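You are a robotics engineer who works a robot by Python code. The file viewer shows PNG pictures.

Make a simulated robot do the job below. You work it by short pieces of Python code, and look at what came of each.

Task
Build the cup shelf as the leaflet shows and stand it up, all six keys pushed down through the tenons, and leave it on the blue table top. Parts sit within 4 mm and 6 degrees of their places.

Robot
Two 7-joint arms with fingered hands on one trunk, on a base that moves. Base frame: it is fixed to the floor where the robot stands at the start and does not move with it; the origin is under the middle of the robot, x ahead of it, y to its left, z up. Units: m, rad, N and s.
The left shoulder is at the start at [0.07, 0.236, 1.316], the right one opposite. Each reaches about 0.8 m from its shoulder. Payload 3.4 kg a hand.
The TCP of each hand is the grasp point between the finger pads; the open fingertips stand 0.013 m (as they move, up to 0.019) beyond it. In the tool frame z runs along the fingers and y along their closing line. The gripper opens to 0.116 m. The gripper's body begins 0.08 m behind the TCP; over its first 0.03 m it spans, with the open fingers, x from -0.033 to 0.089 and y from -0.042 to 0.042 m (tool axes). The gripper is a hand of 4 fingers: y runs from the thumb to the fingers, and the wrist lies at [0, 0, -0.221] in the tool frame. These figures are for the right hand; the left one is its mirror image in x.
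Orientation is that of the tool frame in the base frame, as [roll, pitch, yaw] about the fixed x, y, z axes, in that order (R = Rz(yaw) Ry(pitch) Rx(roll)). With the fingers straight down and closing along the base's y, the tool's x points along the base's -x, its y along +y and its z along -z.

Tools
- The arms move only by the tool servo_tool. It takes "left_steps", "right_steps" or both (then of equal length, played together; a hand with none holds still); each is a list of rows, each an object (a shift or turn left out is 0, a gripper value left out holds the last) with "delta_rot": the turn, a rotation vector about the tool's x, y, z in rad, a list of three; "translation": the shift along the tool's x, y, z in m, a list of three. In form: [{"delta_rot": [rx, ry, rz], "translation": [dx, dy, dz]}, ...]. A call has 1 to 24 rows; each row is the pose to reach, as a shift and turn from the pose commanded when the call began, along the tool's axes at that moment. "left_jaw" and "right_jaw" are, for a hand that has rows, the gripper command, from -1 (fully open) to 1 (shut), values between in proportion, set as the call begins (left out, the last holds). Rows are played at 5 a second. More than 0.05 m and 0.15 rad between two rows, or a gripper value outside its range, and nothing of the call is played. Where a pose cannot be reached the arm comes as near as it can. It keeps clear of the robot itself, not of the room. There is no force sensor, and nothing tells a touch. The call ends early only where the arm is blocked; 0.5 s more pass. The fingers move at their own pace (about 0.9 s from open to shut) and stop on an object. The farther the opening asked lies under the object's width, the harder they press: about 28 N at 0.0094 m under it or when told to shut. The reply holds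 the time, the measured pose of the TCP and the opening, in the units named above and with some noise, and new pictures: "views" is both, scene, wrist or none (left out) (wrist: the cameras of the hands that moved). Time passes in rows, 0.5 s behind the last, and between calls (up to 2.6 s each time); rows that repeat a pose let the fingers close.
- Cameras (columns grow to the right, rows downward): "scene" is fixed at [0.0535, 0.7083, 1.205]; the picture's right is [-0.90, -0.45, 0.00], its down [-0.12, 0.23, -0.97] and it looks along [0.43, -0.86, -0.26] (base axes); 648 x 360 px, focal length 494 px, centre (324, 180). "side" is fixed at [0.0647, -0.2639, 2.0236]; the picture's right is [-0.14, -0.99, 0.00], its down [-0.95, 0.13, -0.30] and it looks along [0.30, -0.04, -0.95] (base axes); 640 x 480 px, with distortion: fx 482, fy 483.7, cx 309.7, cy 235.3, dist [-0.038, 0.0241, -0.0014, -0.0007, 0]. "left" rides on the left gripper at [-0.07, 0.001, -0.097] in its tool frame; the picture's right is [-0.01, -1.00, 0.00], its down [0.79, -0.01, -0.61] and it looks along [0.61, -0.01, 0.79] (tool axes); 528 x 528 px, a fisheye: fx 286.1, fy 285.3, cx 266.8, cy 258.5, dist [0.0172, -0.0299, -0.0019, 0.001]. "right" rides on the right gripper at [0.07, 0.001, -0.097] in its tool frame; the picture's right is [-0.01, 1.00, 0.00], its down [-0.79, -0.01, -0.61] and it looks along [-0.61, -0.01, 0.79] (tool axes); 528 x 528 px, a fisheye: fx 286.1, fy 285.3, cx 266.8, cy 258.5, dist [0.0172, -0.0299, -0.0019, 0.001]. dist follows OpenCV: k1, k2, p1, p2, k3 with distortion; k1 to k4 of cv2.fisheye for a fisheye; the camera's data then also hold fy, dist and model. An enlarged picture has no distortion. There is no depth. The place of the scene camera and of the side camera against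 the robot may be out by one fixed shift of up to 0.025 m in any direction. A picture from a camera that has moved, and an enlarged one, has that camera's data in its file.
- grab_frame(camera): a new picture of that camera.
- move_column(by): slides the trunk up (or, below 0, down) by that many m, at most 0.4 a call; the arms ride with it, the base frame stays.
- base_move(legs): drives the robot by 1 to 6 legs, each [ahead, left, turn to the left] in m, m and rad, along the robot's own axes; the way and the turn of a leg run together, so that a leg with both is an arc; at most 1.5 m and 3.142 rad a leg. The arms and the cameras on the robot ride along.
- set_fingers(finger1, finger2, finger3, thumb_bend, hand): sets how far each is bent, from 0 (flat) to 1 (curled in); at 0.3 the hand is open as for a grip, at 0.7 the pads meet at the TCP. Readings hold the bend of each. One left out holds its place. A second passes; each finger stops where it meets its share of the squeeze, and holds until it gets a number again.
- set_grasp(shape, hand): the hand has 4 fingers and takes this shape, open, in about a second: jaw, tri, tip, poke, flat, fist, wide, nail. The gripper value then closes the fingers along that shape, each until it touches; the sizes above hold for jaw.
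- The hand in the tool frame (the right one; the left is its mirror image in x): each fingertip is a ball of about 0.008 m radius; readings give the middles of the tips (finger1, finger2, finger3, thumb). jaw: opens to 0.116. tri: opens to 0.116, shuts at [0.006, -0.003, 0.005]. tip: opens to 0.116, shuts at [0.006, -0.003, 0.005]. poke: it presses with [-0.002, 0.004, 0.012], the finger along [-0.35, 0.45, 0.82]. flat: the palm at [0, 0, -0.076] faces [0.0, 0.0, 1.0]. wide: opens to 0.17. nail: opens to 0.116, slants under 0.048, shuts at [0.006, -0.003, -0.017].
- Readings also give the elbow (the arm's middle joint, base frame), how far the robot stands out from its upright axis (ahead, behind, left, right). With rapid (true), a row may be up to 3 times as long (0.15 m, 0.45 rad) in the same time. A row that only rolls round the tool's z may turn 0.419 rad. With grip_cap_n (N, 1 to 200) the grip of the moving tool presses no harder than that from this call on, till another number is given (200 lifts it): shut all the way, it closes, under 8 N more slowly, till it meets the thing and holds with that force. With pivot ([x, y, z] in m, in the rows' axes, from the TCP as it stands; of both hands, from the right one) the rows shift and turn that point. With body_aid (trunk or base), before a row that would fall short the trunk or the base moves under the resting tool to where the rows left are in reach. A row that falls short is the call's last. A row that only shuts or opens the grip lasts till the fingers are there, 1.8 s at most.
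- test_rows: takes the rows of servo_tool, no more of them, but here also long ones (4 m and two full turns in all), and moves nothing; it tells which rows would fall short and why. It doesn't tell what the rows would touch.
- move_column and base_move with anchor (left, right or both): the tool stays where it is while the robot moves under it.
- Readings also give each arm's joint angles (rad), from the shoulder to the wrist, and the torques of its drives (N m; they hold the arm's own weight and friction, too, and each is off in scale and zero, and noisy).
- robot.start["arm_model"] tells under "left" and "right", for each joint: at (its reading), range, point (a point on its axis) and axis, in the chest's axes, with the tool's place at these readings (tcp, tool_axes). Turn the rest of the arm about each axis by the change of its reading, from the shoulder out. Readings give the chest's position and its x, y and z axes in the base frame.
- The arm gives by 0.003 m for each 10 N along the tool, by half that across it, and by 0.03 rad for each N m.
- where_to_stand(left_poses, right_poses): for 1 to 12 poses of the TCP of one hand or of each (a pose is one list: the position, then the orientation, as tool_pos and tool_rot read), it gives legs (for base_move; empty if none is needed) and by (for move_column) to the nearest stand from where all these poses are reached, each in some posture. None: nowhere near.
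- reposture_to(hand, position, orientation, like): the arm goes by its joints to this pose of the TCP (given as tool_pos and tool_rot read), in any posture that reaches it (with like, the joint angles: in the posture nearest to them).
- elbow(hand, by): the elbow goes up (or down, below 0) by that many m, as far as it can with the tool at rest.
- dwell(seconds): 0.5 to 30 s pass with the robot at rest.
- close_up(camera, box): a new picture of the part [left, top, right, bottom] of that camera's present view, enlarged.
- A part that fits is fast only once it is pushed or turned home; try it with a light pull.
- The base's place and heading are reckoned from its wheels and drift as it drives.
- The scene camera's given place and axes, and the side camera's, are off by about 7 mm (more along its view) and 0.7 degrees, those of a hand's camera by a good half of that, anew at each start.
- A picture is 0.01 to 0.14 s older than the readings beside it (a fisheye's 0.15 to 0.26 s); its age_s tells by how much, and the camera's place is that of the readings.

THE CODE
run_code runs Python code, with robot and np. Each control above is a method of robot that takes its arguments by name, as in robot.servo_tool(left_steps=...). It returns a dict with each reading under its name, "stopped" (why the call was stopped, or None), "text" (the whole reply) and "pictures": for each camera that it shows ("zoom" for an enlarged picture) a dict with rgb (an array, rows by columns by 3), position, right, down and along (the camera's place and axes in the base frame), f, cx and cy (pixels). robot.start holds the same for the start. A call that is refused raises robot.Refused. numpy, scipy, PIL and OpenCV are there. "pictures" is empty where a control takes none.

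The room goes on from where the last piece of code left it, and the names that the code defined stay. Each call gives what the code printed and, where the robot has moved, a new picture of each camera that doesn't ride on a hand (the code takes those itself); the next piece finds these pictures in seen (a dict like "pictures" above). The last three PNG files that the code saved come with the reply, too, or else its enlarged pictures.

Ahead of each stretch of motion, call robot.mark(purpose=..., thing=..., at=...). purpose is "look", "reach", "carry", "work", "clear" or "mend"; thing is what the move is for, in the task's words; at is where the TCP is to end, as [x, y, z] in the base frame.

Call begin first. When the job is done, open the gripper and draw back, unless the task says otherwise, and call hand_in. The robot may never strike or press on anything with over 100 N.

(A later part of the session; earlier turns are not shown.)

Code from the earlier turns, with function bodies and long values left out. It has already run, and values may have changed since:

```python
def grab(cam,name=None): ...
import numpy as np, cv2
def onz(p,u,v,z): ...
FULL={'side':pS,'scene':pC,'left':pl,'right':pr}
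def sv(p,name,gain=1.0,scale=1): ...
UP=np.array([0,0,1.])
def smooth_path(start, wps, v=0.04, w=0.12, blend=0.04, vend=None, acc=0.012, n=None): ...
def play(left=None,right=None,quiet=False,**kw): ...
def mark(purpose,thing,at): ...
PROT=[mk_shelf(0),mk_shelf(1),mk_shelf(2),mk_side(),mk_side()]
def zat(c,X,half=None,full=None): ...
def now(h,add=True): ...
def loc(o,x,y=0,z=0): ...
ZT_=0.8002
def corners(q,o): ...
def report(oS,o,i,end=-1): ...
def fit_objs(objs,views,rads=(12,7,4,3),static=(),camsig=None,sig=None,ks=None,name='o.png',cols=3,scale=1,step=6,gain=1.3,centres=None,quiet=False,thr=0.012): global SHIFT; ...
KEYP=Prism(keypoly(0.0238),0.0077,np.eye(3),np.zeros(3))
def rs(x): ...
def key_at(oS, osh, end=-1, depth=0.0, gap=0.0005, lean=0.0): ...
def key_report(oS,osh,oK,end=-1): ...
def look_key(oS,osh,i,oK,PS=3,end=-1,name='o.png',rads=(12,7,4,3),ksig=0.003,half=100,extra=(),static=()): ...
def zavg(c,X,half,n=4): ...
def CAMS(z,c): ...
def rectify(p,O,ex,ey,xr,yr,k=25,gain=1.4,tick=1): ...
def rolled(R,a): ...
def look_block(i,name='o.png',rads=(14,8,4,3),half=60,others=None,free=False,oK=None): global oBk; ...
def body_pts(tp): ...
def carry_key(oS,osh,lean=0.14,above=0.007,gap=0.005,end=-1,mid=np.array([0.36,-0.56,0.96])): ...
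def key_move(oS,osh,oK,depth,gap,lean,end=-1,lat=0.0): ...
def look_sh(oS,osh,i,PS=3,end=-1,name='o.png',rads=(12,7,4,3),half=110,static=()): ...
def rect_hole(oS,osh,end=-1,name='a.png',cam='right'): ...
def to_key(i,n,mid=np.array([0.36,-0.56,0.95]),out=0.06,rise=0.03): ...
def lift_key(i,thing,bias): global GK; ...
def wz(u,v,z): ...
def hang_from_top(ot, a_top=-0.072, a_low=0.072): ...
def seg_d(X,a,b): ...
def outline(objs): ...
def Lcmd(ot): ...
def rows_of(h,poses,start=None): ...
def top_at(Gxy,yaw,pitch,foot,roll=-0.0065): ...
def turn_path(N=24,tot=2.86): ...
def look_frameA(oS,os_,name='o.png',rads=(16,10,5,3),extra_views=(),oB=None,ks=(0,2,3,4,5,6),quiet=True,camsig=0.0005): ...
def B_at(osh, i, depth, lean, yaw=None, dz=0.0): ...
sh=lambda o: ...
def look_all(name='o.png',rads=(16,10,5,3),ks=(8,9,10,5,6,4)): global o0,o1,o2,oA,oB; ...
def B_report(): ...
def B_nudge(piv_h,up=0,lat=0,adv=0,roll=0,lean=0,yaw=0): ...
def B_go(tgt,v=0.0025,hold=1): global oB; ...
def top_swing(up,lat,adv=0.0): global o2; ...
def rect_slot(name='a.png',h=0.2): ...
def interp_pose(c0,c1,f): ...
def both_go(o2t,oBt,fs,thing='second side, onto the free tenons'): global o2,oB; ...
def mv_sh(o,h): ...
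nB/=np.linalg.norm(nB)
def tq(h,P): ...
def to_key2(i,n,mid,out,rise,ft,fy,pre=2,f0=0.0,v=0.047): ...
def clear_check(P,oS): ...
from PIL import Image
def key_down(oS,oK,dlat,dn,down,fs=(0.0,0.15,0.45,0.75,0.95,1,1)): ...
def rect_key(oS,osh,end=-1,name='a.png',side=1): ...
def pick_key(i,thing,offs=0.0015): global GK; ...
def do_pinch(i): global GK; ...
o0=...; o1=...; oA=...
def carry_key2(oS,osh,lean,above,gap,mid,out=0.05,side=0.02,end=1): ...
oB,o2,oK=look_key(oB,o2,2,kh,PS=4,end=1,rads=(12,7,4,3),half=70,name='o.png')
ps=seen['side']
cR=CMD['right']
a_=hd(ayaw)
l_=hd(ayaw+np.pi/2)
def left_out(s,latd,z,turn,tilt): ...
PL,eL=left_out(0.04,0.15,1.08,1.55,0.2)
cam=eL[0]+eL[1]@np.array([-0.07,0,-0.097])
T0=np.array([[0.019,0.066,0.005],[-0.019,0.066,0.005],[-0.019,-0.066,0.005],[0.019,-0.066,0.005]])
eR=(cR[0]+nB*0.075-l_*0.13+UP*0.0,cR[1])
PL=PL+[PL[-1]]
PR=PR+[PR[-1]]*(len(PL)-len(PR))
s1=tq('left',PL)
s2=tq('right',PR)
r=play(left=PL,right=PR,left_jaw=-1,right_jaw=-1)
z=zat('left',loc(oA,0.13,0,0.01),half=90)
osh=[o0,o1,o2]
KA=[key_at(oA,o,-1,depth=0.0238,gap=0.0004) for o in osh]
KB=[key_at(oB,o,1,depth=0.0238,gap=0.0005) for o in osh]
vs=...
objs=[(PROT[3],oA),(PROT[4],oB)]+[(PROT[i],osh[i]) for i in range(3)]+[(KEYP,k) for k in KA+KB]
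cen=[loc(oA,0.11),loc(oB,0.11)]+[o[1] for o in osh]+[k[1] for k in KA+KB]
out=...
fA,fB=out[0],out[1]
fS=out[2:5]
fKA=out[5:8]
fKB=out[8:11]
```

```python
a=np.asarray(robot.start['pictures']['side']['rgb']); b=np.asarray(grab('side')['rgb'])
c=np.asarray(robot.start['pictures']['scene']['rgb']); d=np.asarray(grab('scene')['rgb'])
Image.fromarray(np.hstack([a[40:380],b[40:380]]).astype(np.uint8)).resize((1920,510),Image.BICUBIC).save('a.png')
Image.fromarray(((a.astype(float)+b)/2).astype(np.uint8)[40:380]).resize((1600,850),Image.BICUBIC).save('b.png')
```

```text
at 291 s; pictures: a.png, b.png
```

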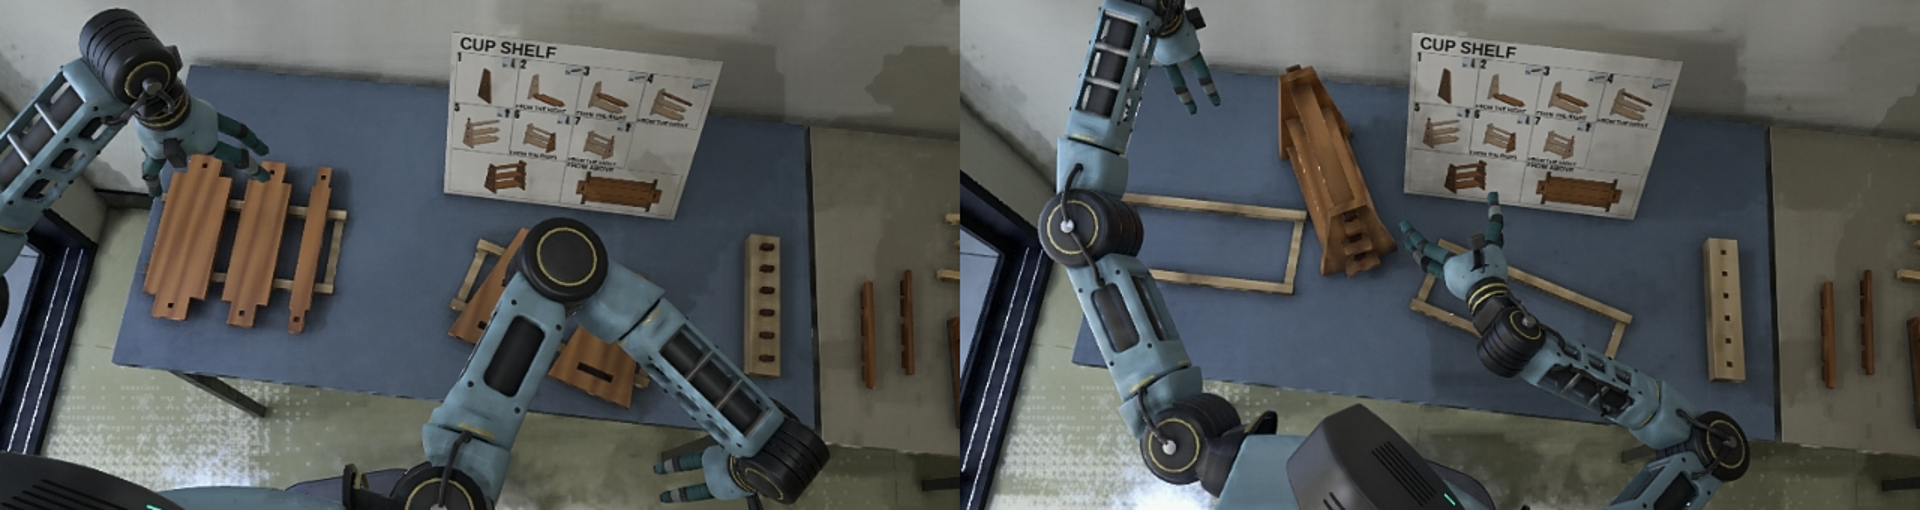

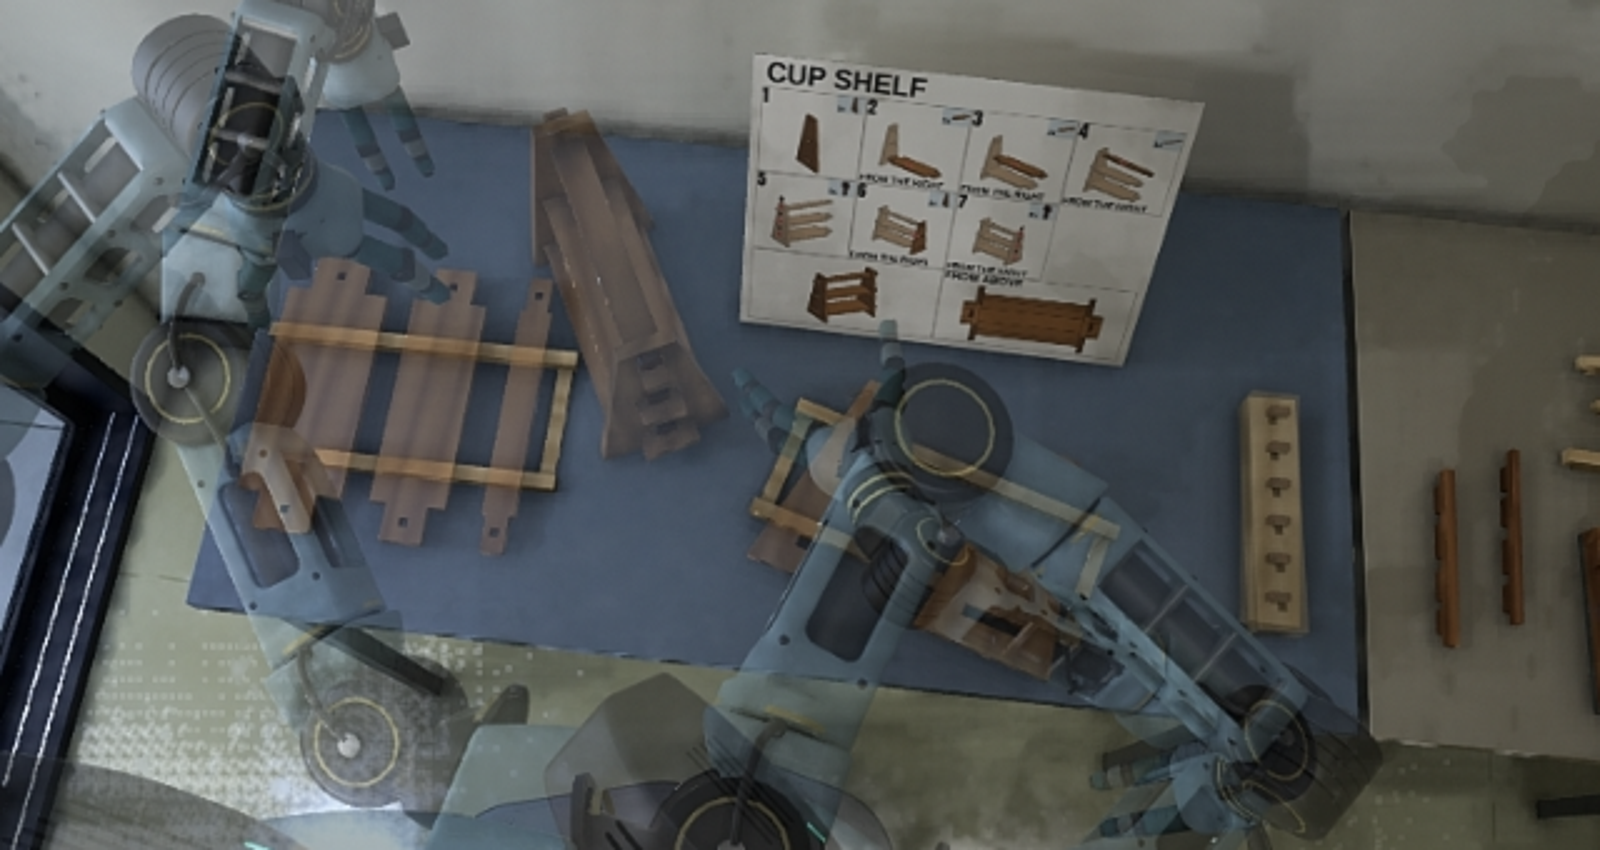

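Request:
hand_in()

```text
Handed in.
```

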